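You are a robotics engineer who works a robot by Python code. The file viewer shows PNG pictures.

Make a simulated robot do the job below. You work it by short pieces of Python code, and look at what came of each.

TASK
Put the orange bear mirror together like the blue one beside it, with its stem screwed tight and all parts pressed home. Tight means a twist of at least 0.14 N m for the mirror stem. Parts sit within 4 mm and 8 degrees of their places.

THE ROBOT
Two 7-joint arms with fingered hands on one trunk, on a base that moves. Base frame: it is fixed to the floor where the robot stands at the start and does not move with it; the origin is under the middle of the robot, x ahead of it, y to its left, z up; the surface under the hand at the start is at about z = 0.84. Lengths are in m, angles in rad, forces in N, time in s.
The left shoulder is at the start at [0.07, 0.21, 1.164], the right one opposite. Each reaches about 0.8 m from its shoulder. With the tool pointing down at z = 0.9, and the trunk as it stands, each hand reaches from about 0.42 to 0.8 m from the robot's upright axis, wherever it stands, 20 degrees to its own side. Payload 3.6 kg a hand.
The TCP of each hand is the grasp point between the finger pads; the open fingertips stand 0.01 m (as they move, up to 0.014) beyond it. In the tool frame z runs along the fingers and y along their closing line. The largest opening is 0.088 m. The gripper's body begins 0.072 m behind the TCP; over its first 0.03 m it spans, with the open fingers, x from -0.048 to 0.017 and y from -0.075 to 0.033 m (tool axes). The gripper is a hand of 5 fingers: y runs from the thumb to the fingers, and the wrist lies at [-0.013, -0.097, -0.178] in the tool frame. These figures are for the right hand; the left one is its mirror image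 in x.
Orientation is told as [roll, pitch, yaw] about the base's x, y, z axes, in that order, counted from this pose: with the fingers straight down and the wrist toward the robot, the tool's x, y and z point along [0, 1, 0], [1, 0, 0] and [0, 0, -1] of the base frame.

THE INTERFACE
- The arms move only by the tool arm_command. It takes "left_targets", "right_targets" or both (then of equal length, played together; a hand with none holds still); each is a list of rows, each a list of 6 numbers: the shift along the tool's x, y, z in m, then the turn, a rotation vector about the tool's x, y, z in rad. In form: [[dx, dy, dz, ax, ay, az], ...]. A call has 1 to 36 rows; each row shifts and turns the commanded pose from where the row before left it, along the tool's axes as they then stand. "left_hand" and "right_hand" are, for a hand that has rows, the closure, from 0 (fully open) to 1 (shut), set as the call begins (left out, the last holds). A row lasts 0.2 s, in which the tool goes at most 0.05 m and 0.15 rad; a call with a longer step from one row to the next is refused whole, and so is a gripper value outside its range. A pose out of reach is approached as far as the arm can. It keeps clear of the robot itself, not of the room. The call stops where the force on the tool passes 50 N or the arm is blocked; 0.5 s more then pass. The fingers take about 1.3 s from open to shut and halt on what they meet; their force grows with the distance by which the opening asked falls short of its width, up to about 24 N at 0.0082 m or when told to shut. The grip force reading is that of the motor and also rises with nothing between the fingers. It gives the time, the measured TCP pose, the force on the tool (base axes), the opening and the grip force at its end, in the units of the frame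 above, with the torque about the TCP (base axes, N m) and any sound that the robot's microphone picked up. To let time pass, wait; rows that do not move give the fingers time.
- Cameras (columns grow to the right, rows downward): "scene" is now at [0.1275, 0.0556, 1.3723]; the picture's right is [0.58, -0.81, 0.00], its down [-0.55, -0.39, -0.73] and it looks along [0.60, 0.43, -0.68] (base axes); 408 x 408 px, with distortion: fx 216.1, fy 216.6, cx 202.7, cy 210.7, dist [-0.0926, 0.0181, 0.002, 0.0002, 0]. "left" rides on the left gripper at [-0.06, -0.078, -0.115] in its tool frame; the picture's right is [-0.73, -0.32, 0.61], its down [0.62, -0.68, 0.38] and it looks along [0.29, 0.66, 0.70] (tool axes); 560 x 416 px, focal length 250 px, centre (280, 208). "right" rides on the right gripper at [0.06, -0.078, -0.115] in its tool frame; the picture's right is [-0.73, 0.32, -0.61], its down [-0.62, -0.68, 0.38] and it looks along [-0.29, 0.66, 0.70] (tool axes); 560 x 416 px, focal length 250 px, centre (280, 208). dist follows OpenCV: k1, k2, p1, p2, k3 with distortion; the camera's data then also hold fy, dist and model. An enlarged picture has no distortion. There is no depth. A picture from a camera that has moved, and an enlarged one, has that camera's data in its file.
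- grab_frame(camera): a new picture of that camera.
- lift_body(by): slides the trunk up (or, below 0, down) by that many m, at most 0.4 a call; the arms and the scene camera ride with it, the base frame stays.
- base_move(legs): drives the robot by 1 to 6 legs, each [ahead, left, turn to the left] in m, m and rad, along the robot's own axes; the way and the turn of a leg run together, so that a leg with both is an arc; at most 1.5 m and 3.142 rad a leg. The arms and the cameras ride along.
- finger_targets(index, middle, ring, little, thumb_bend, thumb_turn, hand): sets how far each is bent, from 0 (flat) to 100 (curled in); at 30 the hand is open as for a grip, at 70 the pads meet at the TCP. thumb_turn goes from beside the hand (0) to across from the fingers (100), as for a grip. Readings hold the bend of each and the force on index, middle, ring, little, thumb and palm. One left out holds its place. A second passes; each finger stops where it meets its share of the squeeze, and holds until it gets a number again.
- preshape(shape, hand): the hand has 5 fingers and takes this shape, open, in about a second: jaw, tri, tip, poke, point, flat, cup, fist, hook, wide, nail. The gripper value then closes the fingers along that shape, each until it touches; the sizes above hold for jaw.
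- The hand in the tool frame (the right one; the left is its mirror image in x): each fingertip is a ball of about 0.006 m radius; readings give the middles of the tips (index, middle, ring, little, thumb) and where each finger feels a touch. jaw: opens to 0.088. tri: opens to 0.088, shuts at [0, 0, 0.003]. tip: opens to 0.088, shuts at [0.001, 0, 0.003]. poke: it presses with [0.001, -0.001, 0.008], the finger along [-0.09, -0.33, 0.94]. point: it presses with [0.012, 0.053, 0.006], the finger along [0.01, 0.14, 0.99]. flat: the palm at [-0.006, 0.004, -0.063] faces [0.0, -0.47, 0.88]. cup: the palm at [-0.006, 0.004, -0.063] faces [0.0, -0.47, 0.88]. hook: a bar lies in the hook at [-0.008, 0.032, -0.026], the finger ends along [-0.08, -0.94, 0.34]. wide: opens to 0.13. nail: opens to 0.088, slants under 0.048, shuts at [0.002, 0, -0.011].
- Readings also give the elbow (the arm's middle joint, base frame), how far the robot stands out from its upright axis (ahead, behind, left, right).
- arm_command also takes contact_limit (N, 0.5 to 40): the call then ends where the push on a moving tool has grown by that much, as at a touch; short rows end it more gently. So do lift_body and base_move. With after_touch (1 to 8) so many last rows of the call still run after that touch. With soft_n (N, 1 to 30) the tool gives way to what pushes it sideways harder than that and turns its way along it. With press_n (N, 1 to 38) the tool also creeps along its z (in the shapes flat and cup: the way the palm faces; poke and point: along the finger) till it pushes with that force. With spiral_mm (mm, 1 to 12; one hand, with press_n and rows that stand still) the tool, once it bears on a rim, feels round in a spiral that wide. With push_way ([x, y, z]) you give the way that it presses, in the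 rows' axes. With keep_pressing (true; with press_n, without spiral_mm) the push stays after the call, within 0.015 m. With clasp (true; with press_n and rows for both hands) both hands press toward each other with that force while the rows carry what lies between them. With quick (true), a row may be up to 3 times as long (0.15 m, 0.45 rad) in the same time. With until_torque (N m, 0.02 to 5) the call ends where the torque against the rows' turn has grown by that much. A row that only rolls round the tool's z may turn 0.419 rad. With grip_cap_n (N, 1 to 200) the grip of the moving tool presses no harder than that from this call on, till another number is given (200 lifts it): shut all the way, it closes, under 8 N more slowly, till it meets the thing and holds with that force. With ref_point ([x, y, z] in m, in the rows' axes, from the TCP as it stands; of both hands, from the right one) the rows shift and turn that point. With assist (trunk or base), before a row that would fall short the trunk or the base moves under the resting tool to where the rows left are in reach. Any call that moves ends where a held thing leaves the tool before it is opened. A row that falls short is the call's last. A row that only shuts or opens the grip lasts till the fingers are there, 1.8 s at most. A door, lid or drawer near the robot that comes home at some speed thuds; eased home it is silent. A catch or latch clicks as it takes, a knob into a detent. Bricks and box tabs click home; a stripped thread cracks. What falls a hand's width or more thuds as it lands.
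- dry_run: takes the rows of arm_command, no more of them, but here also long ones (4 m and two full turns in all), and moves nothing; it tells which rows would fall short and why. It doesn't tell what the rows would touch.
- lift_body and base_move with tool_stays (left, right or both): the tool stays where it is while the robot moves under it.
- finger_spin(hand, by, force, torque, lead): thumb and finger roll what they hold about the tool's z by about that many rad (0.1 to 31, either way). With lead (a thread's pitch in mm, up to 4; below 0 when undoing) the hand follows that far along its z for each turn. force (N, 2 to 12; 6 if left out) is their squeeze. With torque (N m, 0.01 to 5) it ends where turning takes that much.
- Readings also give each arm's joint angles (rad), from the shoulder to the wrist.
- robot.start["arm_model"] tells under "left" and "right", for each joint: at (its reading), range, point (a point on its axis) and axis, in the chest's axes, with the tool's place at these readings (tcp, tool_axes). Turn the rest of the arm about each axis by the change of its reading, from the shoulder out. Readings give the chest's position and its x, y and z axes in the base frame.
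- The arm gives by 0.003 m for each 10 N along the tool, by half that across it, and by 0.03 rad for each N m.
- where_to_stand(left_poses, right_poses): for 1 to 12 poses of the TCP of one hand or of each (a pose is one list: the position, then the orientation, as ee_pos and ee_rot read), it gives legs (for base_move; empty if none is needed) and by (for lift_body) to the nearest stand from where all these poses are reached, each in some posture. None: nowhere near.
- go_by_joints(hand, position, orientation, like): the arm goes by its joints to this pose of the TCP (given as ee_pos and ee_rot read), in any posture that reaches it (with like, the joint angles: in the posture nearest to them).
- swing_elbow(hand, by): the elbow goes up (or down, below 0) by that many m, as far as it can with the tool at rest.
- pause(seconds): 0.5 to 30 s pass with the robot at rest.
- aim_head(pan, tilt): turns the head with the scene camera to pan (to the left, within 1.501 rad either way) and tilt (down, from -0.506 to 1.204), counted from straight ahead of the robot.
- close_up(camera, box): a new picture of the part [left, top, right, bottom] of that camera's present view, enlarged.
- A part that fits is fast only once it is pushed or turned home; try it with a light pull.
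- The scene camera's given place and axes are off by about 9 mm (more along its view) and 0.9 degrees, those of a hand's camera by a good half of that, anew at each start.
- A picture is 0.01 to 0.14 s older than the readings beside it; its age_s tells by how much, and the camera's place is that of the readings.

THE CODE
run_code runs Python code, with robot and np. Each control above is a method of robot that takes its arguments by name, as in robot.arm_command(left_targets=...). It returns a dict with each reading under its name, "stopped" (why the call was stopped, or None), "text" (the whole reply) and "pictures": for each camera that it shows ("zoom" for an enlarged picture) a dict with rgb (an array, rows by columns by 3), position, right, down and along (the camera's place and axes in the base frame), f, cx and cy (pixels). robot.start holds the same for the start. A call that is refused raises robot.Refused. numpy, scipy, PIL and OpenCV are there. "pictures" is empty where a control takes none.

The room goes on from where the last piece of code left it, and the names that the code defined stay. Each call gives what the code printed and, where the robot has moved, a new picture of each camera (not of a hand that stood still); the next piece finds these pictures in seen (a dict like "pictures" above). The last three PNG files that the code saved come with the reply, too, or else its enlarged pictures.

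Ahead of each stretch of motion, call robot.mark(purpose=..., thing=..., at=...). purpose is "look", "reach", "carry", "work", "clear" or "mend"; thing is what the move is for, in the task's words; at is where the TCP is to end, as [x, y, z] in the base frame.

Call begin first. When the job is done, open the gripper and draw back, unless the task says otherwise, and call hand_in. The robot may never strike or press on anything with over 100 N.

Request:
begin()

```text
The code runs in /workdir/runs/start0.
time: 0.0
left_ee_pos: [0.3497, 0.3919, 1.1216]
left_ee_rot: [-0.002, 0.001, 0.0]
left_ft_force: [0.6, -0.6, 0.2]
left_moment: [-0.02, 0.03, 0.02]
left_finger_gap: 0.0877
left_grip_force: 0.2
left_shape: jaw
left_bend: [30.0, 30.0, 30.0, 30.0, 30.0, 97.0]
left_finger forces: [0.1, 0.1, 0.1, 0.0, 0.1, 0.1]
left_fingertips: [[-0.0046, 0.0492, 0.0021], [0.0087, 0.0495, 0.0028], [0.0228, 0.0496, -0.0003], [0.0358, 0.0483, -0.0151], [-0.0002, -0.0501, 0.0009]]
left_joint angles: [0.934, 2.103, -0.616, 2.302, 1.803, -1.038, 0.428]
left_elbow: [-0.0285, 0.4821, 1.2681]
right_ee_pos: [0.4358, 0.0294, 1.1397]
right_ee_rot: [0.002, 0.0, -0.002]
right_ft_force: [-0.7, -0.8, 0.7]
right_moment: [-0.01, 0.04, -0.04]
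right_finger_gap: 0.0877
right_grip_force: 0.0
right_shape: jaw
right_bend: [30.0, 30.0, 30.0, 30.0, 30.0, 97.0]
right_finger forces: [0.1, 0.1, 0.1, 0.1, 0.0, 0.0]
right_fingertips: [[0.0053, 0.0487, 0.0019], [-0.0086, 0.0501, 0.003], [-0.0222, 0.0498, 0.0001], [-0.0359, 0.0477, -0.0163], [-0.0002, -0.05, 0.001]]
right_joint angles: [2.26, 0.304, -1.738, 1.957, 1.55, -1.41, 1.655]
right_elbow: [0.3071, -0.276, 1.3489]
trunk travel left (down, up): [-0.7, 0.24]
robot x, y, heading: [0.0024, -0.0017, -0.003]
stands out: [0.501, 0.267, 0.559, 0.329]
chest position: [0.0022, 0.0013, 1.164]
chest axes: [[1.0, 0.0, -0.0016], [0.0, 1.0, -0.0014], [0.0016, 0.0014, 1.0]]
head pan, tilt: [0.62, 0.745]
at 0 s; pictures: scene, right, left
```

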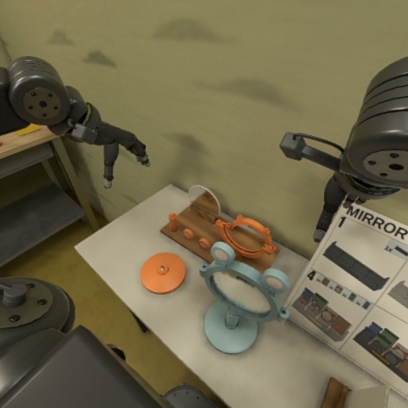

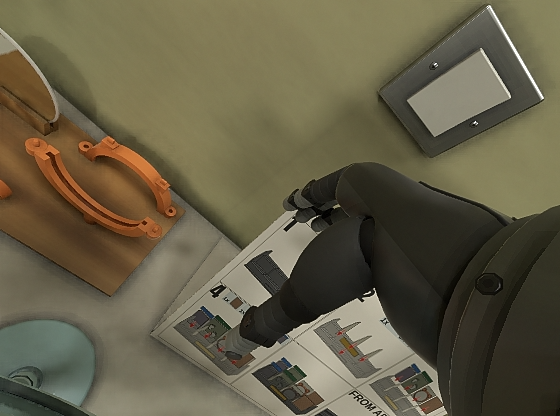

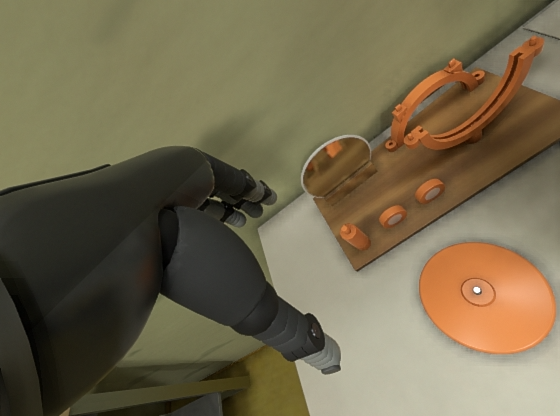

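```python
import numpy as np, cv2
from PIL import Image
print(robot.start.keys())
for k,v in robot.start['pictures'].items():
    print(k,{a:b for a,b in v.items() if a!='rgb'})
print(robot.start['arm_model'])
def save(p,name,s=1):
    im=Image.fromarray(p['rgb'] if isinstance(p,dict) else p)
    if s!=1: im=im.resize((int(im.width*s),int(im.height*s)),Image.LANCZOS)
    im.save(name)
r=robot.close_up(camera='scene',box=[130,170,300,340]); z1=r['pictures']['zoom']; print(r['text']); print(z1['rgb'].shape); save(z1,'a.png')
r=robot.close_up(camera='scene',box=[190,230,310,360]); z2=r['pictures']['zoom']; save(z2,'b.png')
r=robot.close_up(camera='scene',box=[280,190,408,408]); z3=r['pictures']['zoom']; save(z3,'c.png')
```

```text
dict_keys(['stopped', 'text', 'time', 'left_ee_pos', 'left_ee_rot', 'left_ft_force', 'left_moment', 'left_finger_gap', 'left_grip_force', 'left_shape', 'left_bend', 'left_finger forces', 'left_fingertips', 'left_joint angles', 'left_elbow', 'right_ee_pos', 'right_ee_rot', 'right_ft_force', 'right_moment', 'right_finger_gap', 'right_grip_force', 'right_shape', 'right_bend', 'right_finger forces', 'right_fingertips', 'right_joint angles', 'right_elbow', 'trunk travel left (down, up)', 'robot x, y, heading', 'stands out', 'chest position', 'chest axes', 'head pan, tilt', 'pictures', 'arm_model'])
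scene {'position': array([0.1275, 0.0556, 1.3723]), 'right': array([ 5.808e-01, -8.141e-01,  2.000e-04]), 'down': array([-0.5533, -0.3949, -0.7334]), 'along': array([ 0.5972,  0.4258, -0.6798]), 'f': 216.1, 'cx': 202.7, 'cy': 210.7, 'fy': 216.6, 'dist': array([-0.0926,  0.0181,  0.002 ,  0.0002,  0.    ]), 'model': 'radial', 'age_s': 0.014}
right {'position': array([0.3578, 0.0899, 1.2554]), 'right': array([ 0.3193, -0.7275,  0.6073]), 'down': array([-0.6828, -0.621 , -0.385 ]), 'along': array([ 0.6571, -0.2917, -0.695 ]), 'f': 250.3, 'cx': 280.0, 'cy': 208.0, 'age_s': 0.048}
left {'position': array([0.2708, 0.3317, 1.2355]), 'right': array([-0.3239, -0.7265, -0.606 ]), 'down': array([-0.682 ,  0.6232, -0.3826]), 'along': array([ 0.6557,  0.2893, -0.6975]), 'f': 250.3, 'cx': 280.0, 'cy': 208.0, 'age_s': 0.022}
{'left': {'at': [0.93358, 2.10312, -0.61523, 2.30174, 1.80293, -1.03847, 0.42743], 'range': [[-1.15192, 2.96706], [-0.40143, 2.56563], [-2.56563, 2.56563], [0.03491, 2.51327], [-2.86234, 2.86234], [-1.41372, 1.41372], [-3.00197, 3.00197]], 'point': [[0.0681, 0.1407, 0.0005], [0.0681, 0.2086, 0.0005], [0.0306, 0.2879, 0.0284], [-0.0314, 0.4814, 0.1039], [0.0638, 0.4724, 0.1238], [0.2482, 0.4017, 0.1372], [0.2814, 0.4018, 0.0934]], 'axis': [[0.0, -1.0, -0.0014], [0.5936, -0.0011, 0.8047], [0.4084, -0.8612, -0.3025], [0.2236, 0.4157, -0.8816], [-0.9315, 0.3572, -0.0679], [-0.3305, -0.9096, -0.2518], [-0.6035, -0.0015, 0.7974]], 'slides': [False, False, False, False, False, False, False], 'tcp': [0.3455, 0.3894, -0.0404], 'tool_axes': [[-0.0001, 1.0, 0.0018], [1.0, 0.0, 0.0021], [0.0021, 0.0018, -1.0]]}, 'right': {'at': [2.26072, 0.30334, -1.7387, 1.95739, 1.55003, -1.4104, 1.65457], 'range': [[-1.15192, 2.96706], [-0.40143, 2.56563], [-2.56563, 2.56563], [0.03491, 2.51327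], [-2.86234, 2.86234], [-1.41372, 1.41372], [-3.00197, 3.00197]], 'point': [[0.0681, -0.144, 0.0001], [0.0681, -0.2119, 0.0], [0.1358, -0.2395, 0.0559], [0.3034, -0.2764, 0.1883], [0.3298, -0.1825, 0.1892], [0.3361, 0.0125, 0.1549], [0.3693, 0.0126, 0.1111]], 'axis': [[0.0, -1.0, -0.0014], [0.6377, 0.0011, -0.7703], [0.7351, -0.2996, 0.6082], [-0.5903, 0.1584, 0.7915], [0.0317, 0.9844, -0.1733], [0.7941, 0.0805, 0.6024], [0.6042, 0.0024, -0.7968]], 'slides': [False, False, False, False, False, False, False], 'tcp': [0.4335, 0.0257, -0.0226], 'tool_axes': [[0.0011, 1.0, 0.0039], [1.0, -0.0011, 0.003], [0.003, 0.0039, -1.0]]}}
2.29 times; it has an f, cx and cy of its own
(408, 408, 3)
at 0 s; pictures: a.png, b.png, c.png
```

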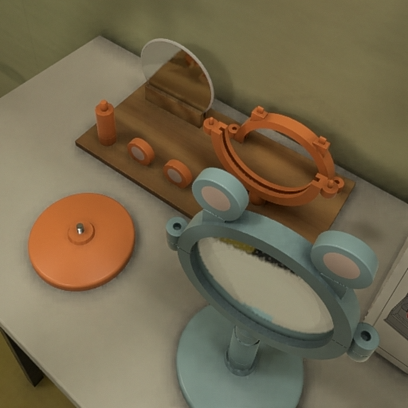

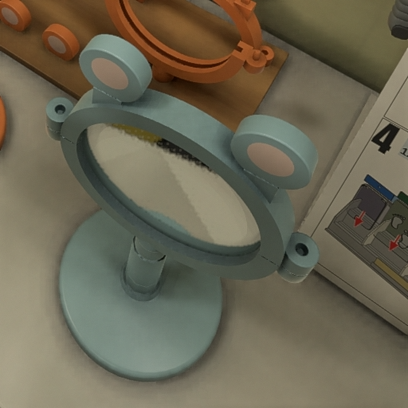

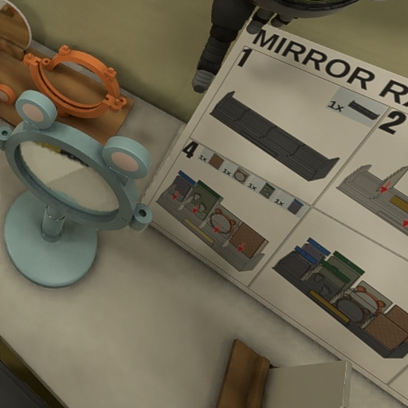

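```python
def zoom(cam,box,name,s=2):
    r=robot.close_up(camera=cam,box=box); z=r['pictures']['zoom']; save(z,name,s); return z
zA=zoom('scene',[155,180,225,250],'a.png')
zB=zoom('scene',[210,200,285,275],'b.png')
zC=zoom('scene',[130,240,200,310],'c.png')
```

```text
at 0 s; pictures: a.png, b.png, c.png
```

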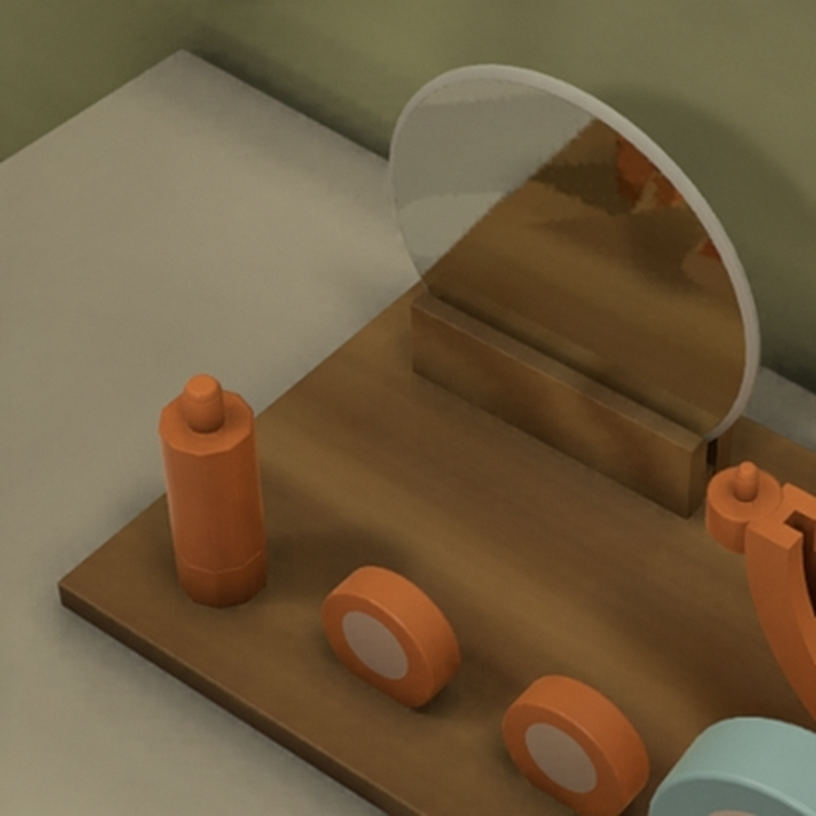

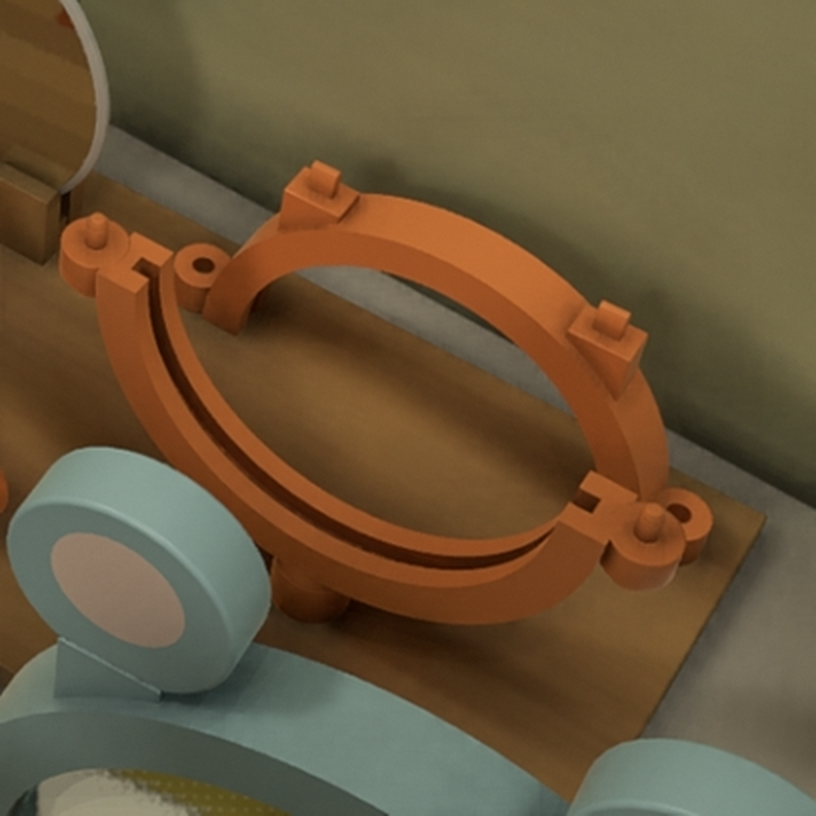

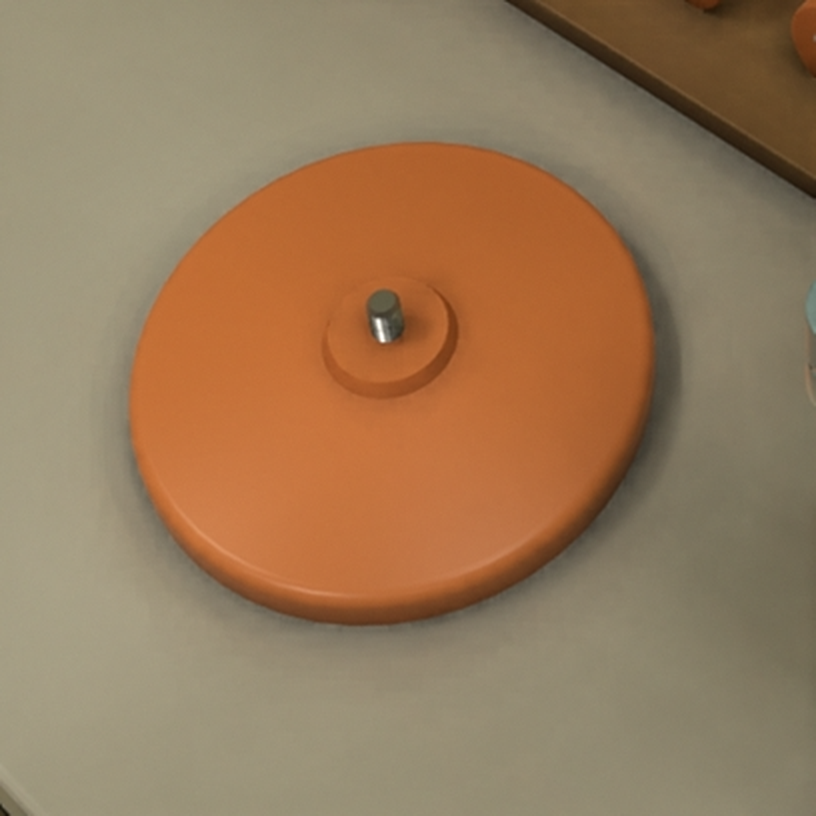

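```python
zD=zoom('left',[375,25,555,160],'a.png')
zE=zoom('left',[290,125,470,275],'b.png')
zF=zoom('right',[10,120,190,255],'c.png')
```

```text
at 0 s; pictures: a.png, b.png, c.png
```

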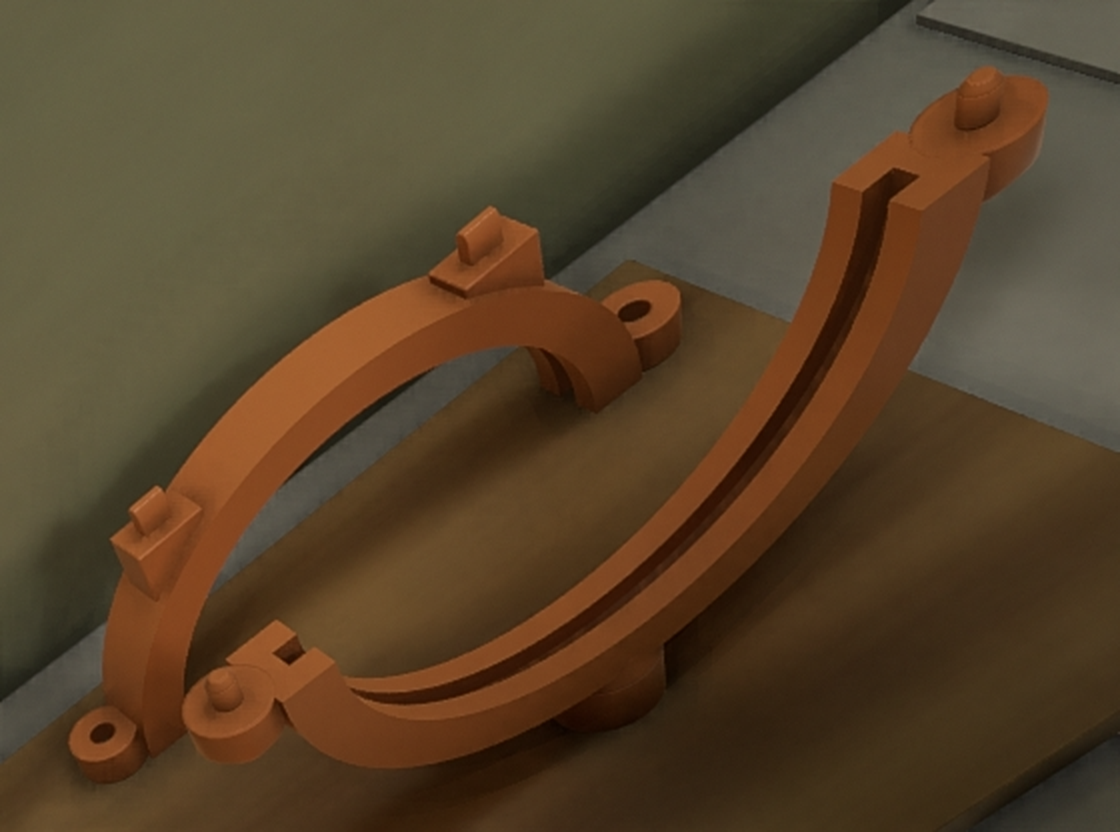

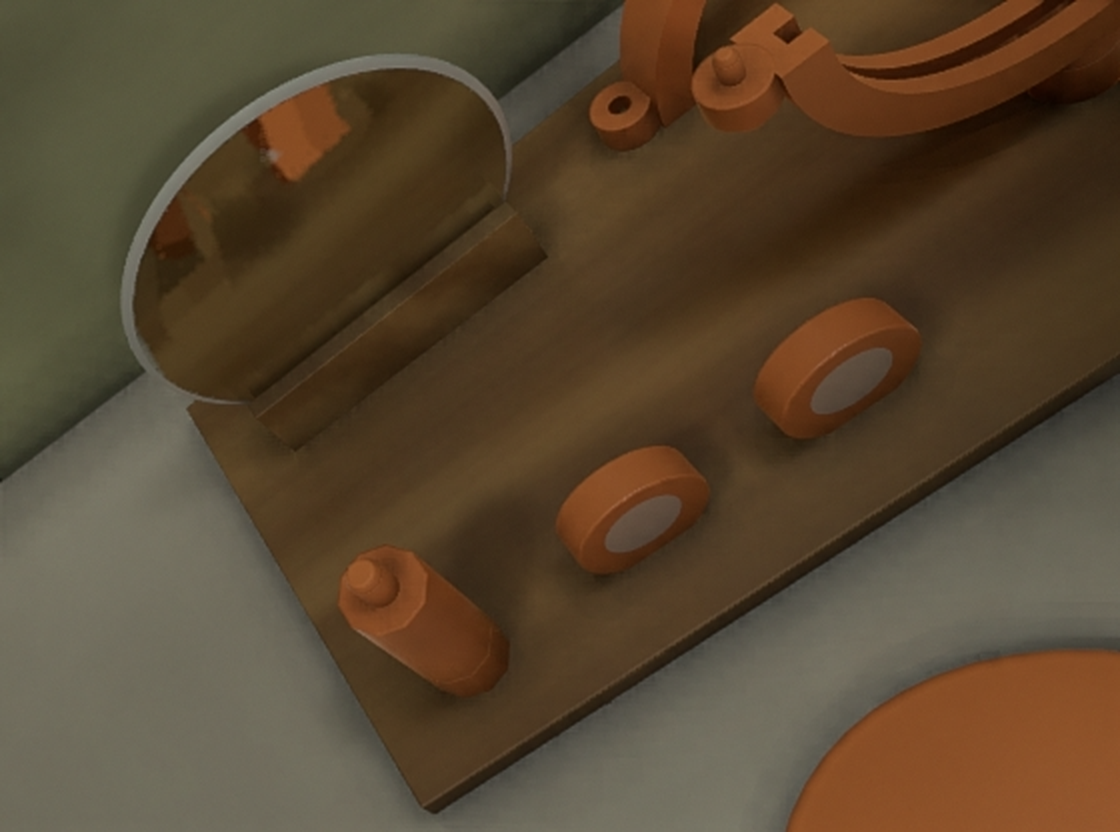

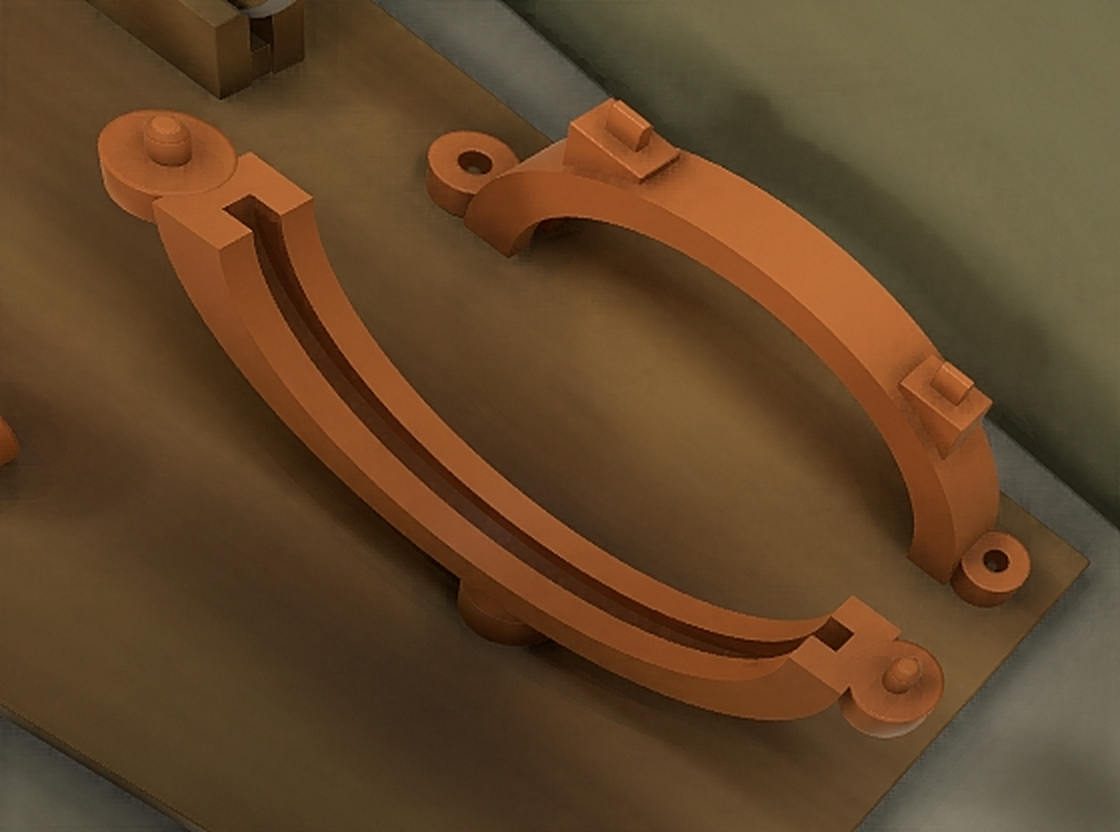

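```python
for z in (zA,zB,zD,zF): print({a:b for a,b in z.items() if a!='rgb'})
zG=zoom('scene',[195,235,265,305],'a.png')
zH=zoom('scene',[230,260,300,330],'b.png')
zI=zoom('scene',[195,290,265,360],'c.png')
```

```text
{'position': array([0.1275, 0.0556, 1.3723]), 'right': array([ 5.808e-01, -8.141e-01,  2.000e-04]), 'down': array([-0.5533, -0.3949, -0.7334]), 'along': array([ 0.5972,  0.4258, -0.6798]), 'f': 1251.7, 'cx': 278.1, 'cy': 179.3, 'age_s': 0.014}
{'position': array([0.1275, 0.0556, 1.3723]), 'right': array([ 5.808e-01, -8.141e-01,  2.000e-04]), 'down': array([-0.5533, -0.3949, -0.7334]), 'along': array([ 0.5972,  0.4258, -0.6798]), 'f': 1149.8, 'cx': -38.8, 'cy': 59.0, 'age_s': 0.014}
{'position': array([0.2708, 0.3317, 1.2355]), 'right': array([-0.3239, -0.7265, -0.606 ]), 'down': array([-0.682 ,  0.6232, -0.3826]), 'along': array([ 0.6557,  0.2893, -0.6975]), 'f': 771.2, 'cx': -290.1, 'cy': 563.9, 'age_s': 0.022}
{'position': array([0.3578, 0.0899, 1.2554]), 'right': array([ 0.3193, -0.7275,  0.6073]), 'down': array([-0.6828, -0.621 , -0.385 ]), 'along': array([ 0.6571, -0.2917, -0.695 ]), 'f': 771.2, 'cx': 834.7, 'cy': 271.2, 'age_s': 0.048}
at 0 s; pictures: a.png, b.png, c.png
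```

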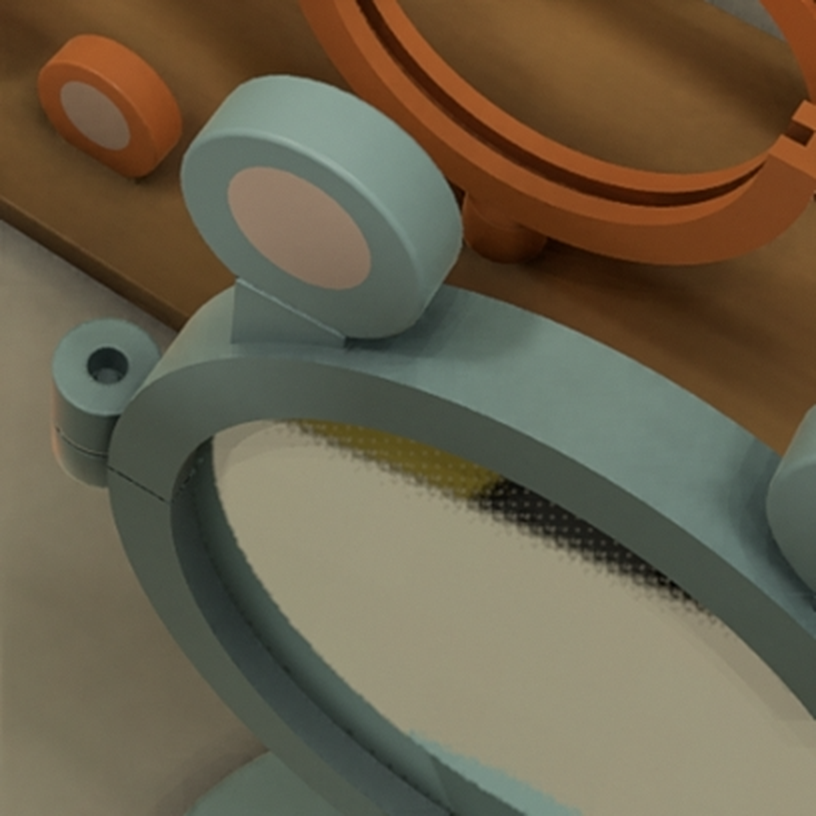

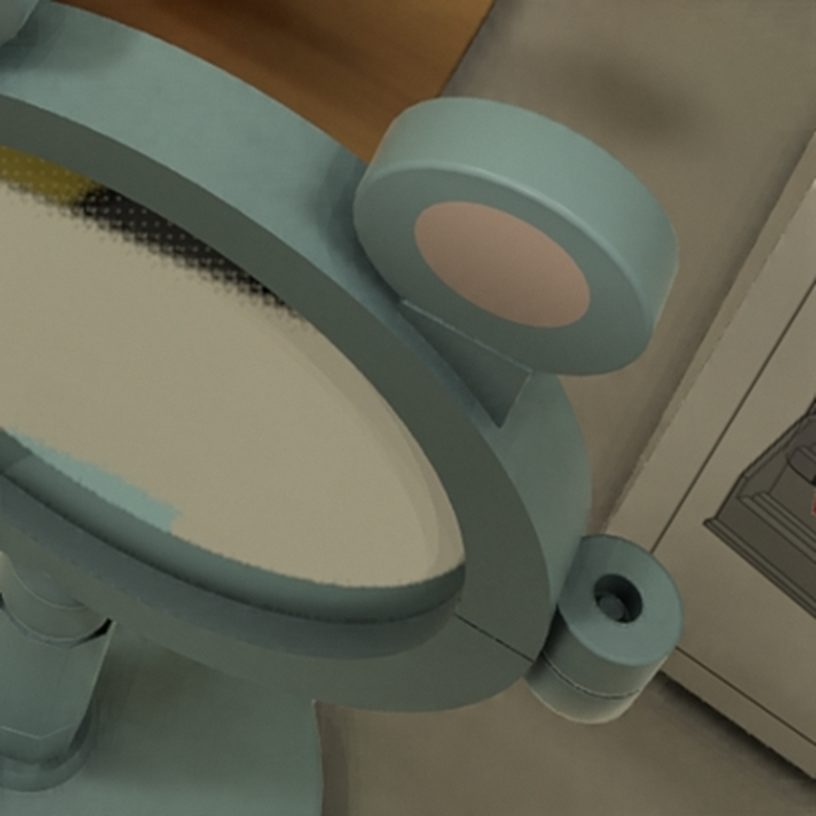

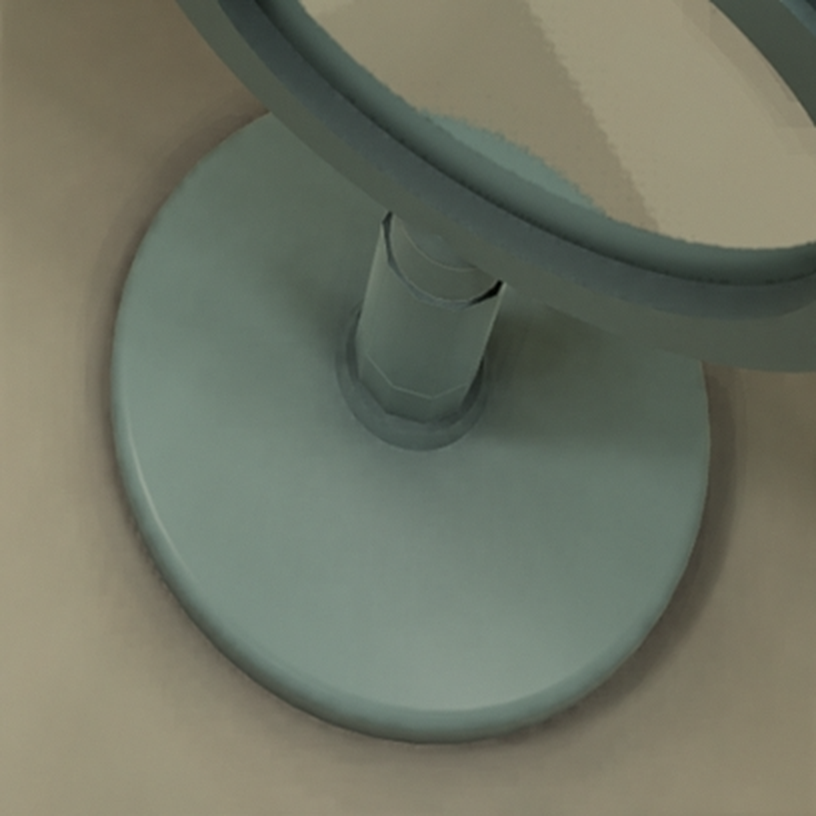

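```python
from scipy.spatial.transform import Rotation as Rot
from scipy.optimize import least_squares
np.set_printoptions(precision=4,suppress=True,linewidth=160)
def Rc(p):
    M=np.array([p['right'],p['down'],p['along']],float).T
    U,_,Vt=np.linalg.svd(M); return U@Vt
def nrm(p,uv,s=2):
    u=(uv[0]+.5)/s-.5; v=(uv[1]+.5)/s-.5
    return np.array([(u-p['cx'])/p['f'],(v-p['cy'])/p.get('fy',p['f'])])
def ray(p,uv,s=2):
    n=nrm(p,uv,s); d=Rc(p)@np.array([n[0],n[1],1]); return np.array(p['position'],float),d/np.linalg.norm(d)
def tri(rs):
    A=sum(np.eye(3)-np.outer(d,d) for o,d in rs); b=sum((np.eye(3)-np.outer(d,d))@o for o,d in rs)
    X=np.linalg.solve(A,b); return X,[np.linalg.norm(np.cross(X-o,d)) for o,d in rs]
def onz(r,z): o,d=r; return o+d*(z-o[2])/d[2]
zJ=zoom('left',[410,235,560,360],'a.png')
zK=zoom('right',[0,300,150,416],'b.png')
obs={
'stem_tip':[(zA,(203,385)),(zE,(363,573))],
'trayFL':[(zA,(60,584)),(zE,(428,803))],
'holdBL':[(zA,(414,370)),(zE,(295,450))],
'holdBR':[(zA,(692,517)),(zE,(547,257)),(zF,(221,98))],
'ear1':[(zA,(375,645)),(zE,(643,523))],
'ear2':[(zA,(560,758)),(zE,(852,380))],
'pinL':[(zB,(97,217)),(zD,(218,675)),(zF,(166,124))],
'pinR':[(zB,(652,508)),(zD,(982,75)),(zF,(906,665))],
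'holeL':[(zB,(203,265)),(zD,(102,733)),(zF,(475,163))],
'holeR':[(zB,(681,513)),(zD,(634,311)),(zF,(996,560))],
'tabL':[(zB,(325,170)),(zD,(146,500)),(zF,(630,115))],
'tabR':[(zB,(612,310)),(zD,(478,222)),(zF,(955,374))],
'trayBR':[(zB,(766,517)),(zD,(634,261)),(zF,(1089,563))],
}
for k,v in obs.items():
    X,e=tri([ray(p,uv) for p,uv in v]); print(k,X,np.array(e))
```

```text
stem_tip [0.4344 0.3797 0.9571] [0.0006 0.0006]
trayFL [0.406  0.4097 0.8936] [0.001 0.001]
holdBL [0.5226 0.3877 0.8897] [0.0014 0.0014]
holdBR [0.5463 0.2965 0.8572] [0.0111 0.0037 0.0096]
ear1 [0.4305 0.3263 0.9023] [0.0002 0.0002]
ear2 [0.4309 0.2706 0.8988] [0.0004 0.0004]
pinL [0.4903 0.2487 0.9533] [0.0106 0.0033 0.0092]
pinR [0.4829 0.1012 0.9584] [0.0064 0.0022 0.0067]
holeL [0.5629 0.2522 0.8709] [0.0108 0.0028 0.0098]
holeR [0.5556 0.1041 0.8758] [0.0068 0.0021 0.0072]
tabL [0.5611 0.2194 0.9311] [0.0097 0.0022 0.0089]
tabR [0.5561 0.1361 0.9344] [0.0075 0.0018 0.0076]
trayBR [0.5769 0.086  0.8649] [0.0067 0.0024 0.0073]
at 0 s; pictures: a.png, b.png
```

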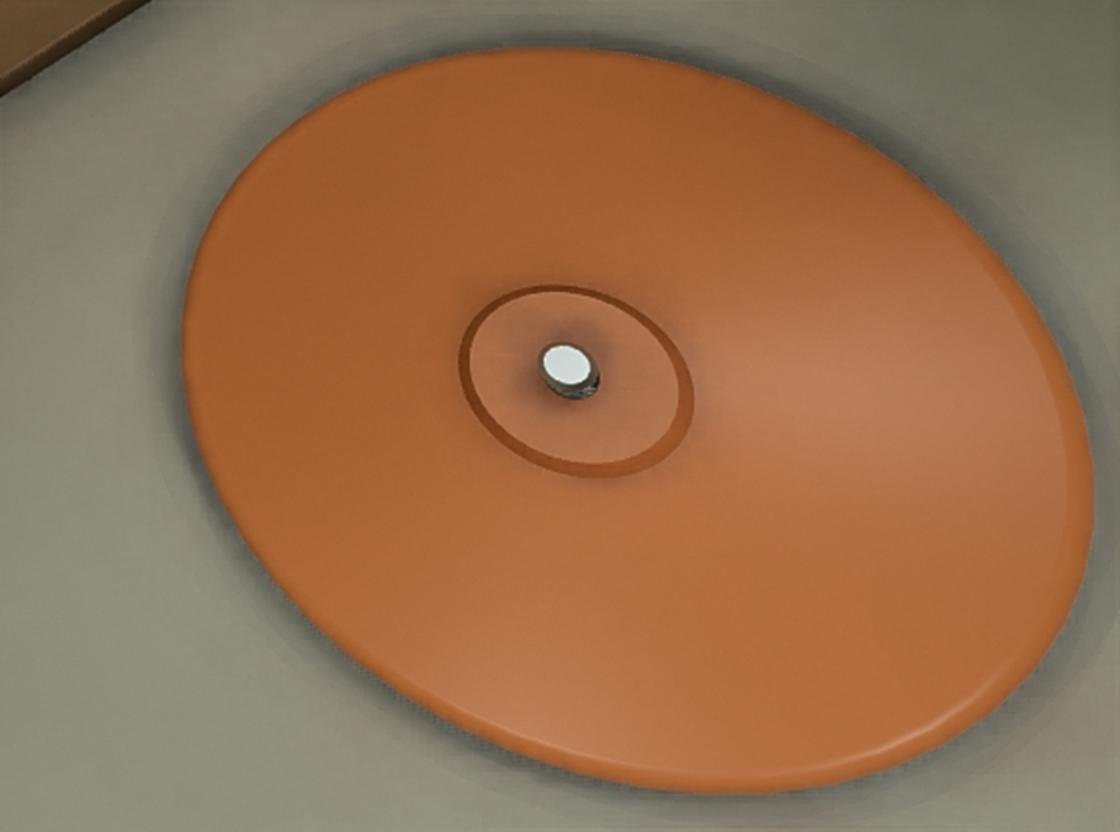

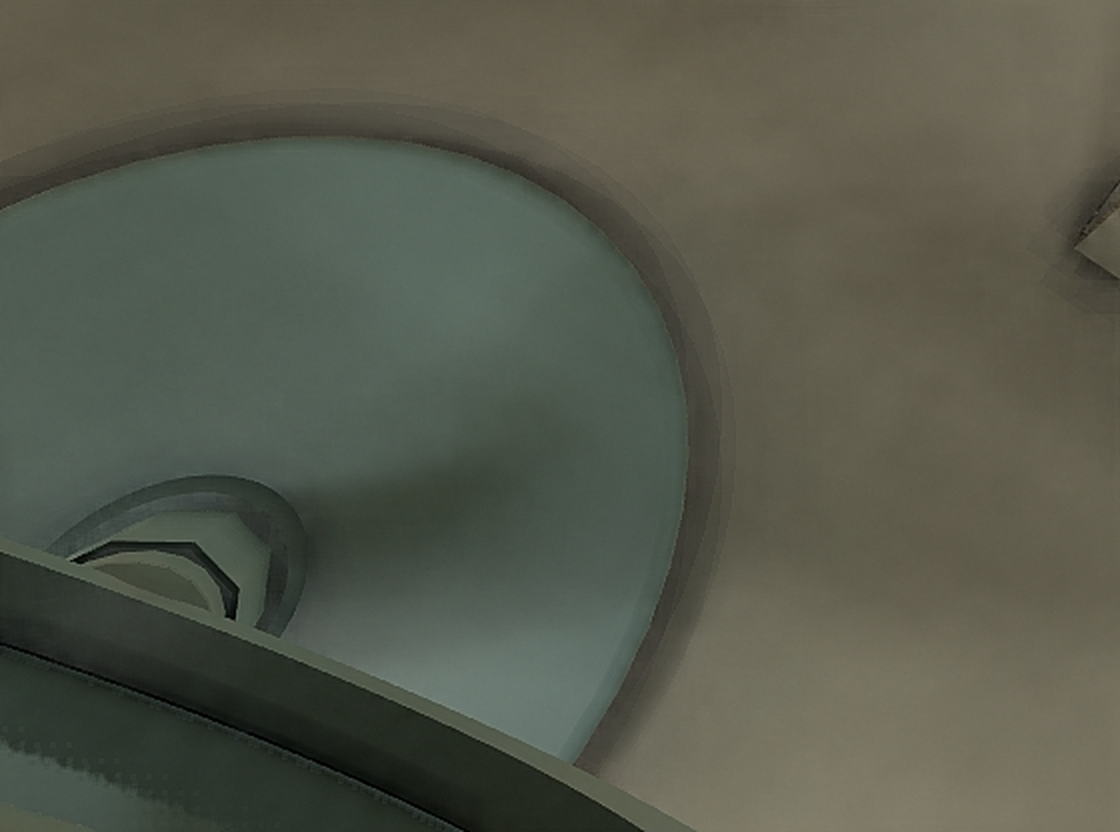

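```python
R0=np.array([[0,1,0],[1,0,0],[0,0,-1]],float).T
def Rtool(rpy): return Rot.from_euler('xyz',rpy).as_matrix()@R0
def proj(p,X,s=2):
    c=Rc(p).T@(np.array(X)-np.array(p['position'])); n=c[:2]/c[2]
    if p.get('dist') is not None:
        k1,k2,p1,p2,k3=p['dist']; x,y=n; r2=x*x+y*y; g=1+k1*r2+k2*r2*r2+k3*r2**3
        n=np.array([x*g+2*p1*x*y+p2*(r2+2*x*x),y*g+p1*(r2+2*y*y)+2*p2*x*y])
    return (np.array([n[0]*p['f']+p['cx'],n[1]*p.get('fy',p['f'])+p['cy']])+.5)*s-.5
S=robot.start
def tips(r,h): return np.array(r[h+'_ee_pos'])+np.array(r[h+'_fingertips'])@Rtool(r[h+'_ee_rot']).T
def draw(p,pts,name,s=2,rad=None,col=(0,255,0)):
    im=np.array(Image.fromarray(p['rgb']).resize((p['rgb'].shape[1]*s,p['rgb'].shape[0]*s),Image.LANCZOS))
    for X in pts:
        u=proj(p,X,s)
        if not np.all(np.abs(u)<1e4): continue
        cv2.drawMarker(im,(int(round(u[0])),int(round(u[1]))),col,cv2.MARKER_CROSS,10,1)
        if rad:
            d=(Rc(p).T@(np.array(X)-p['position']))[2]
            cv2.circle(im,(int(round(u[0])),int(round(u[1]))),int(rad/d*p['f']*s),col,1)
    Image.fromarray(im).save(name)
zL=zoom('left',[190,165,470,375+10],'a.png'); draw(zL,tips(S,'left'),'a.png',rad=.006)
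zR=zoom('right',[150,165,430,385],'b.png'); draw(zR,tips(S,'right'),'b.png',rad=.006)
zS=zoom('scene',[90,125,160,195],'c.png'); draw(zS,tips(S,'left'),'c.png',rad=.006)
```

```text
at 0 s; pictures: a.png, b.png, c.png
```

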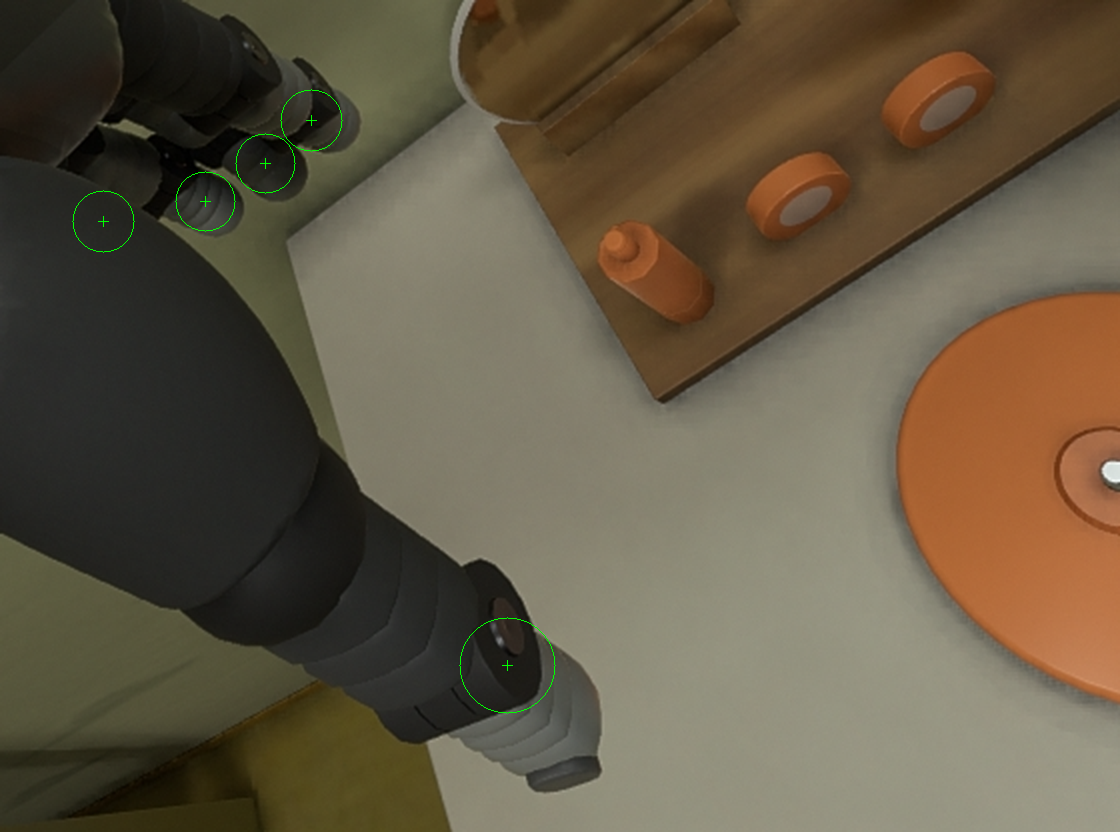

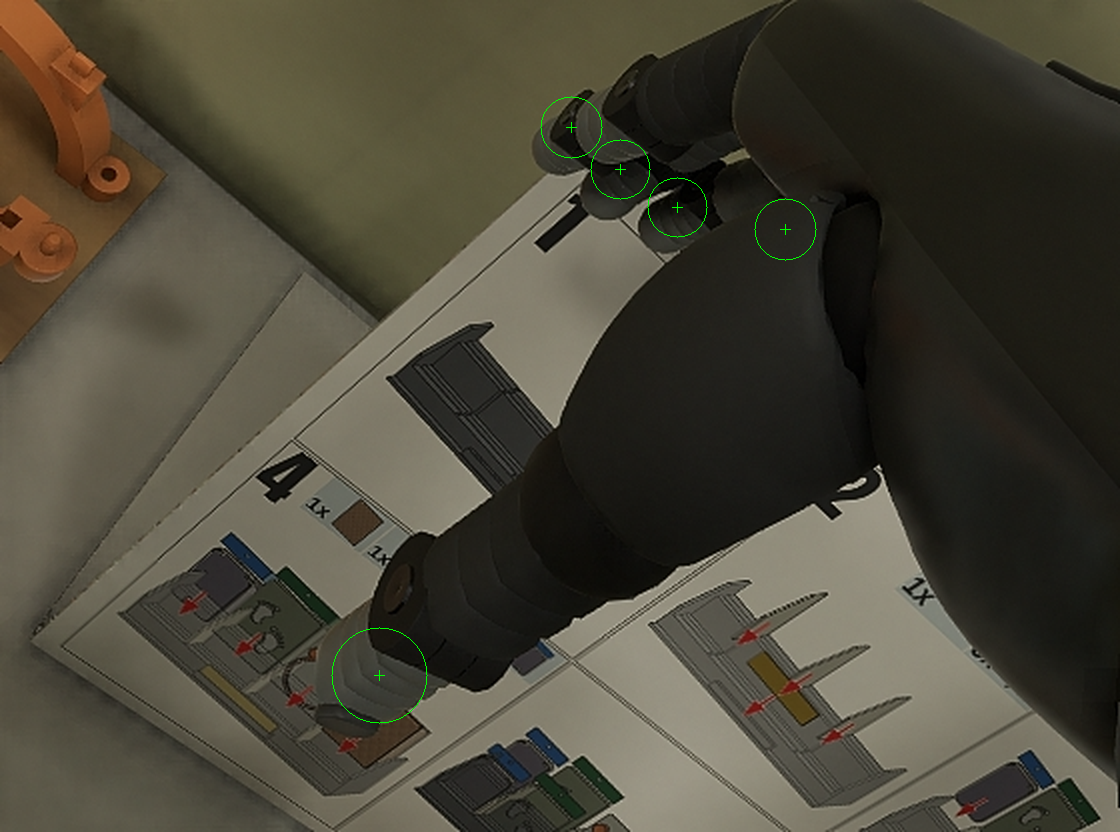

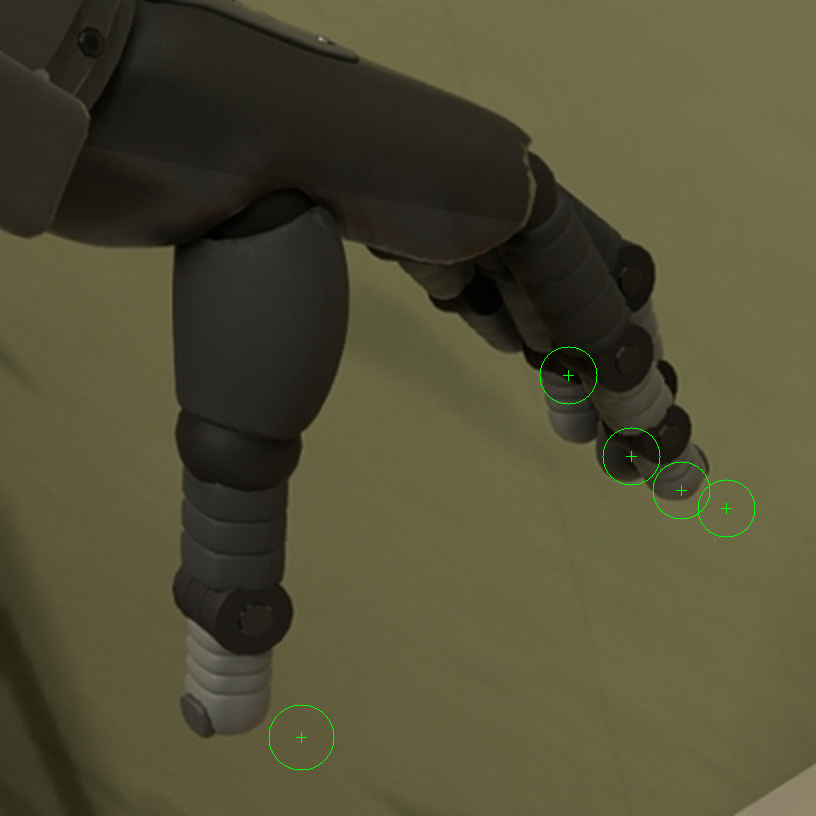

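```python
zT=zoom('scene',[300,180,370,250],'a.png'); draw(zT,tips(S,'right'),'a.png',rad=.006)
zU=zoom('scene',[0,200,208,408],'b.png')
zV=zoom('scene',[265,270,335,340],'c.png')
```

```text
at 0 s; pictures: a.png, b.png, c.png
```

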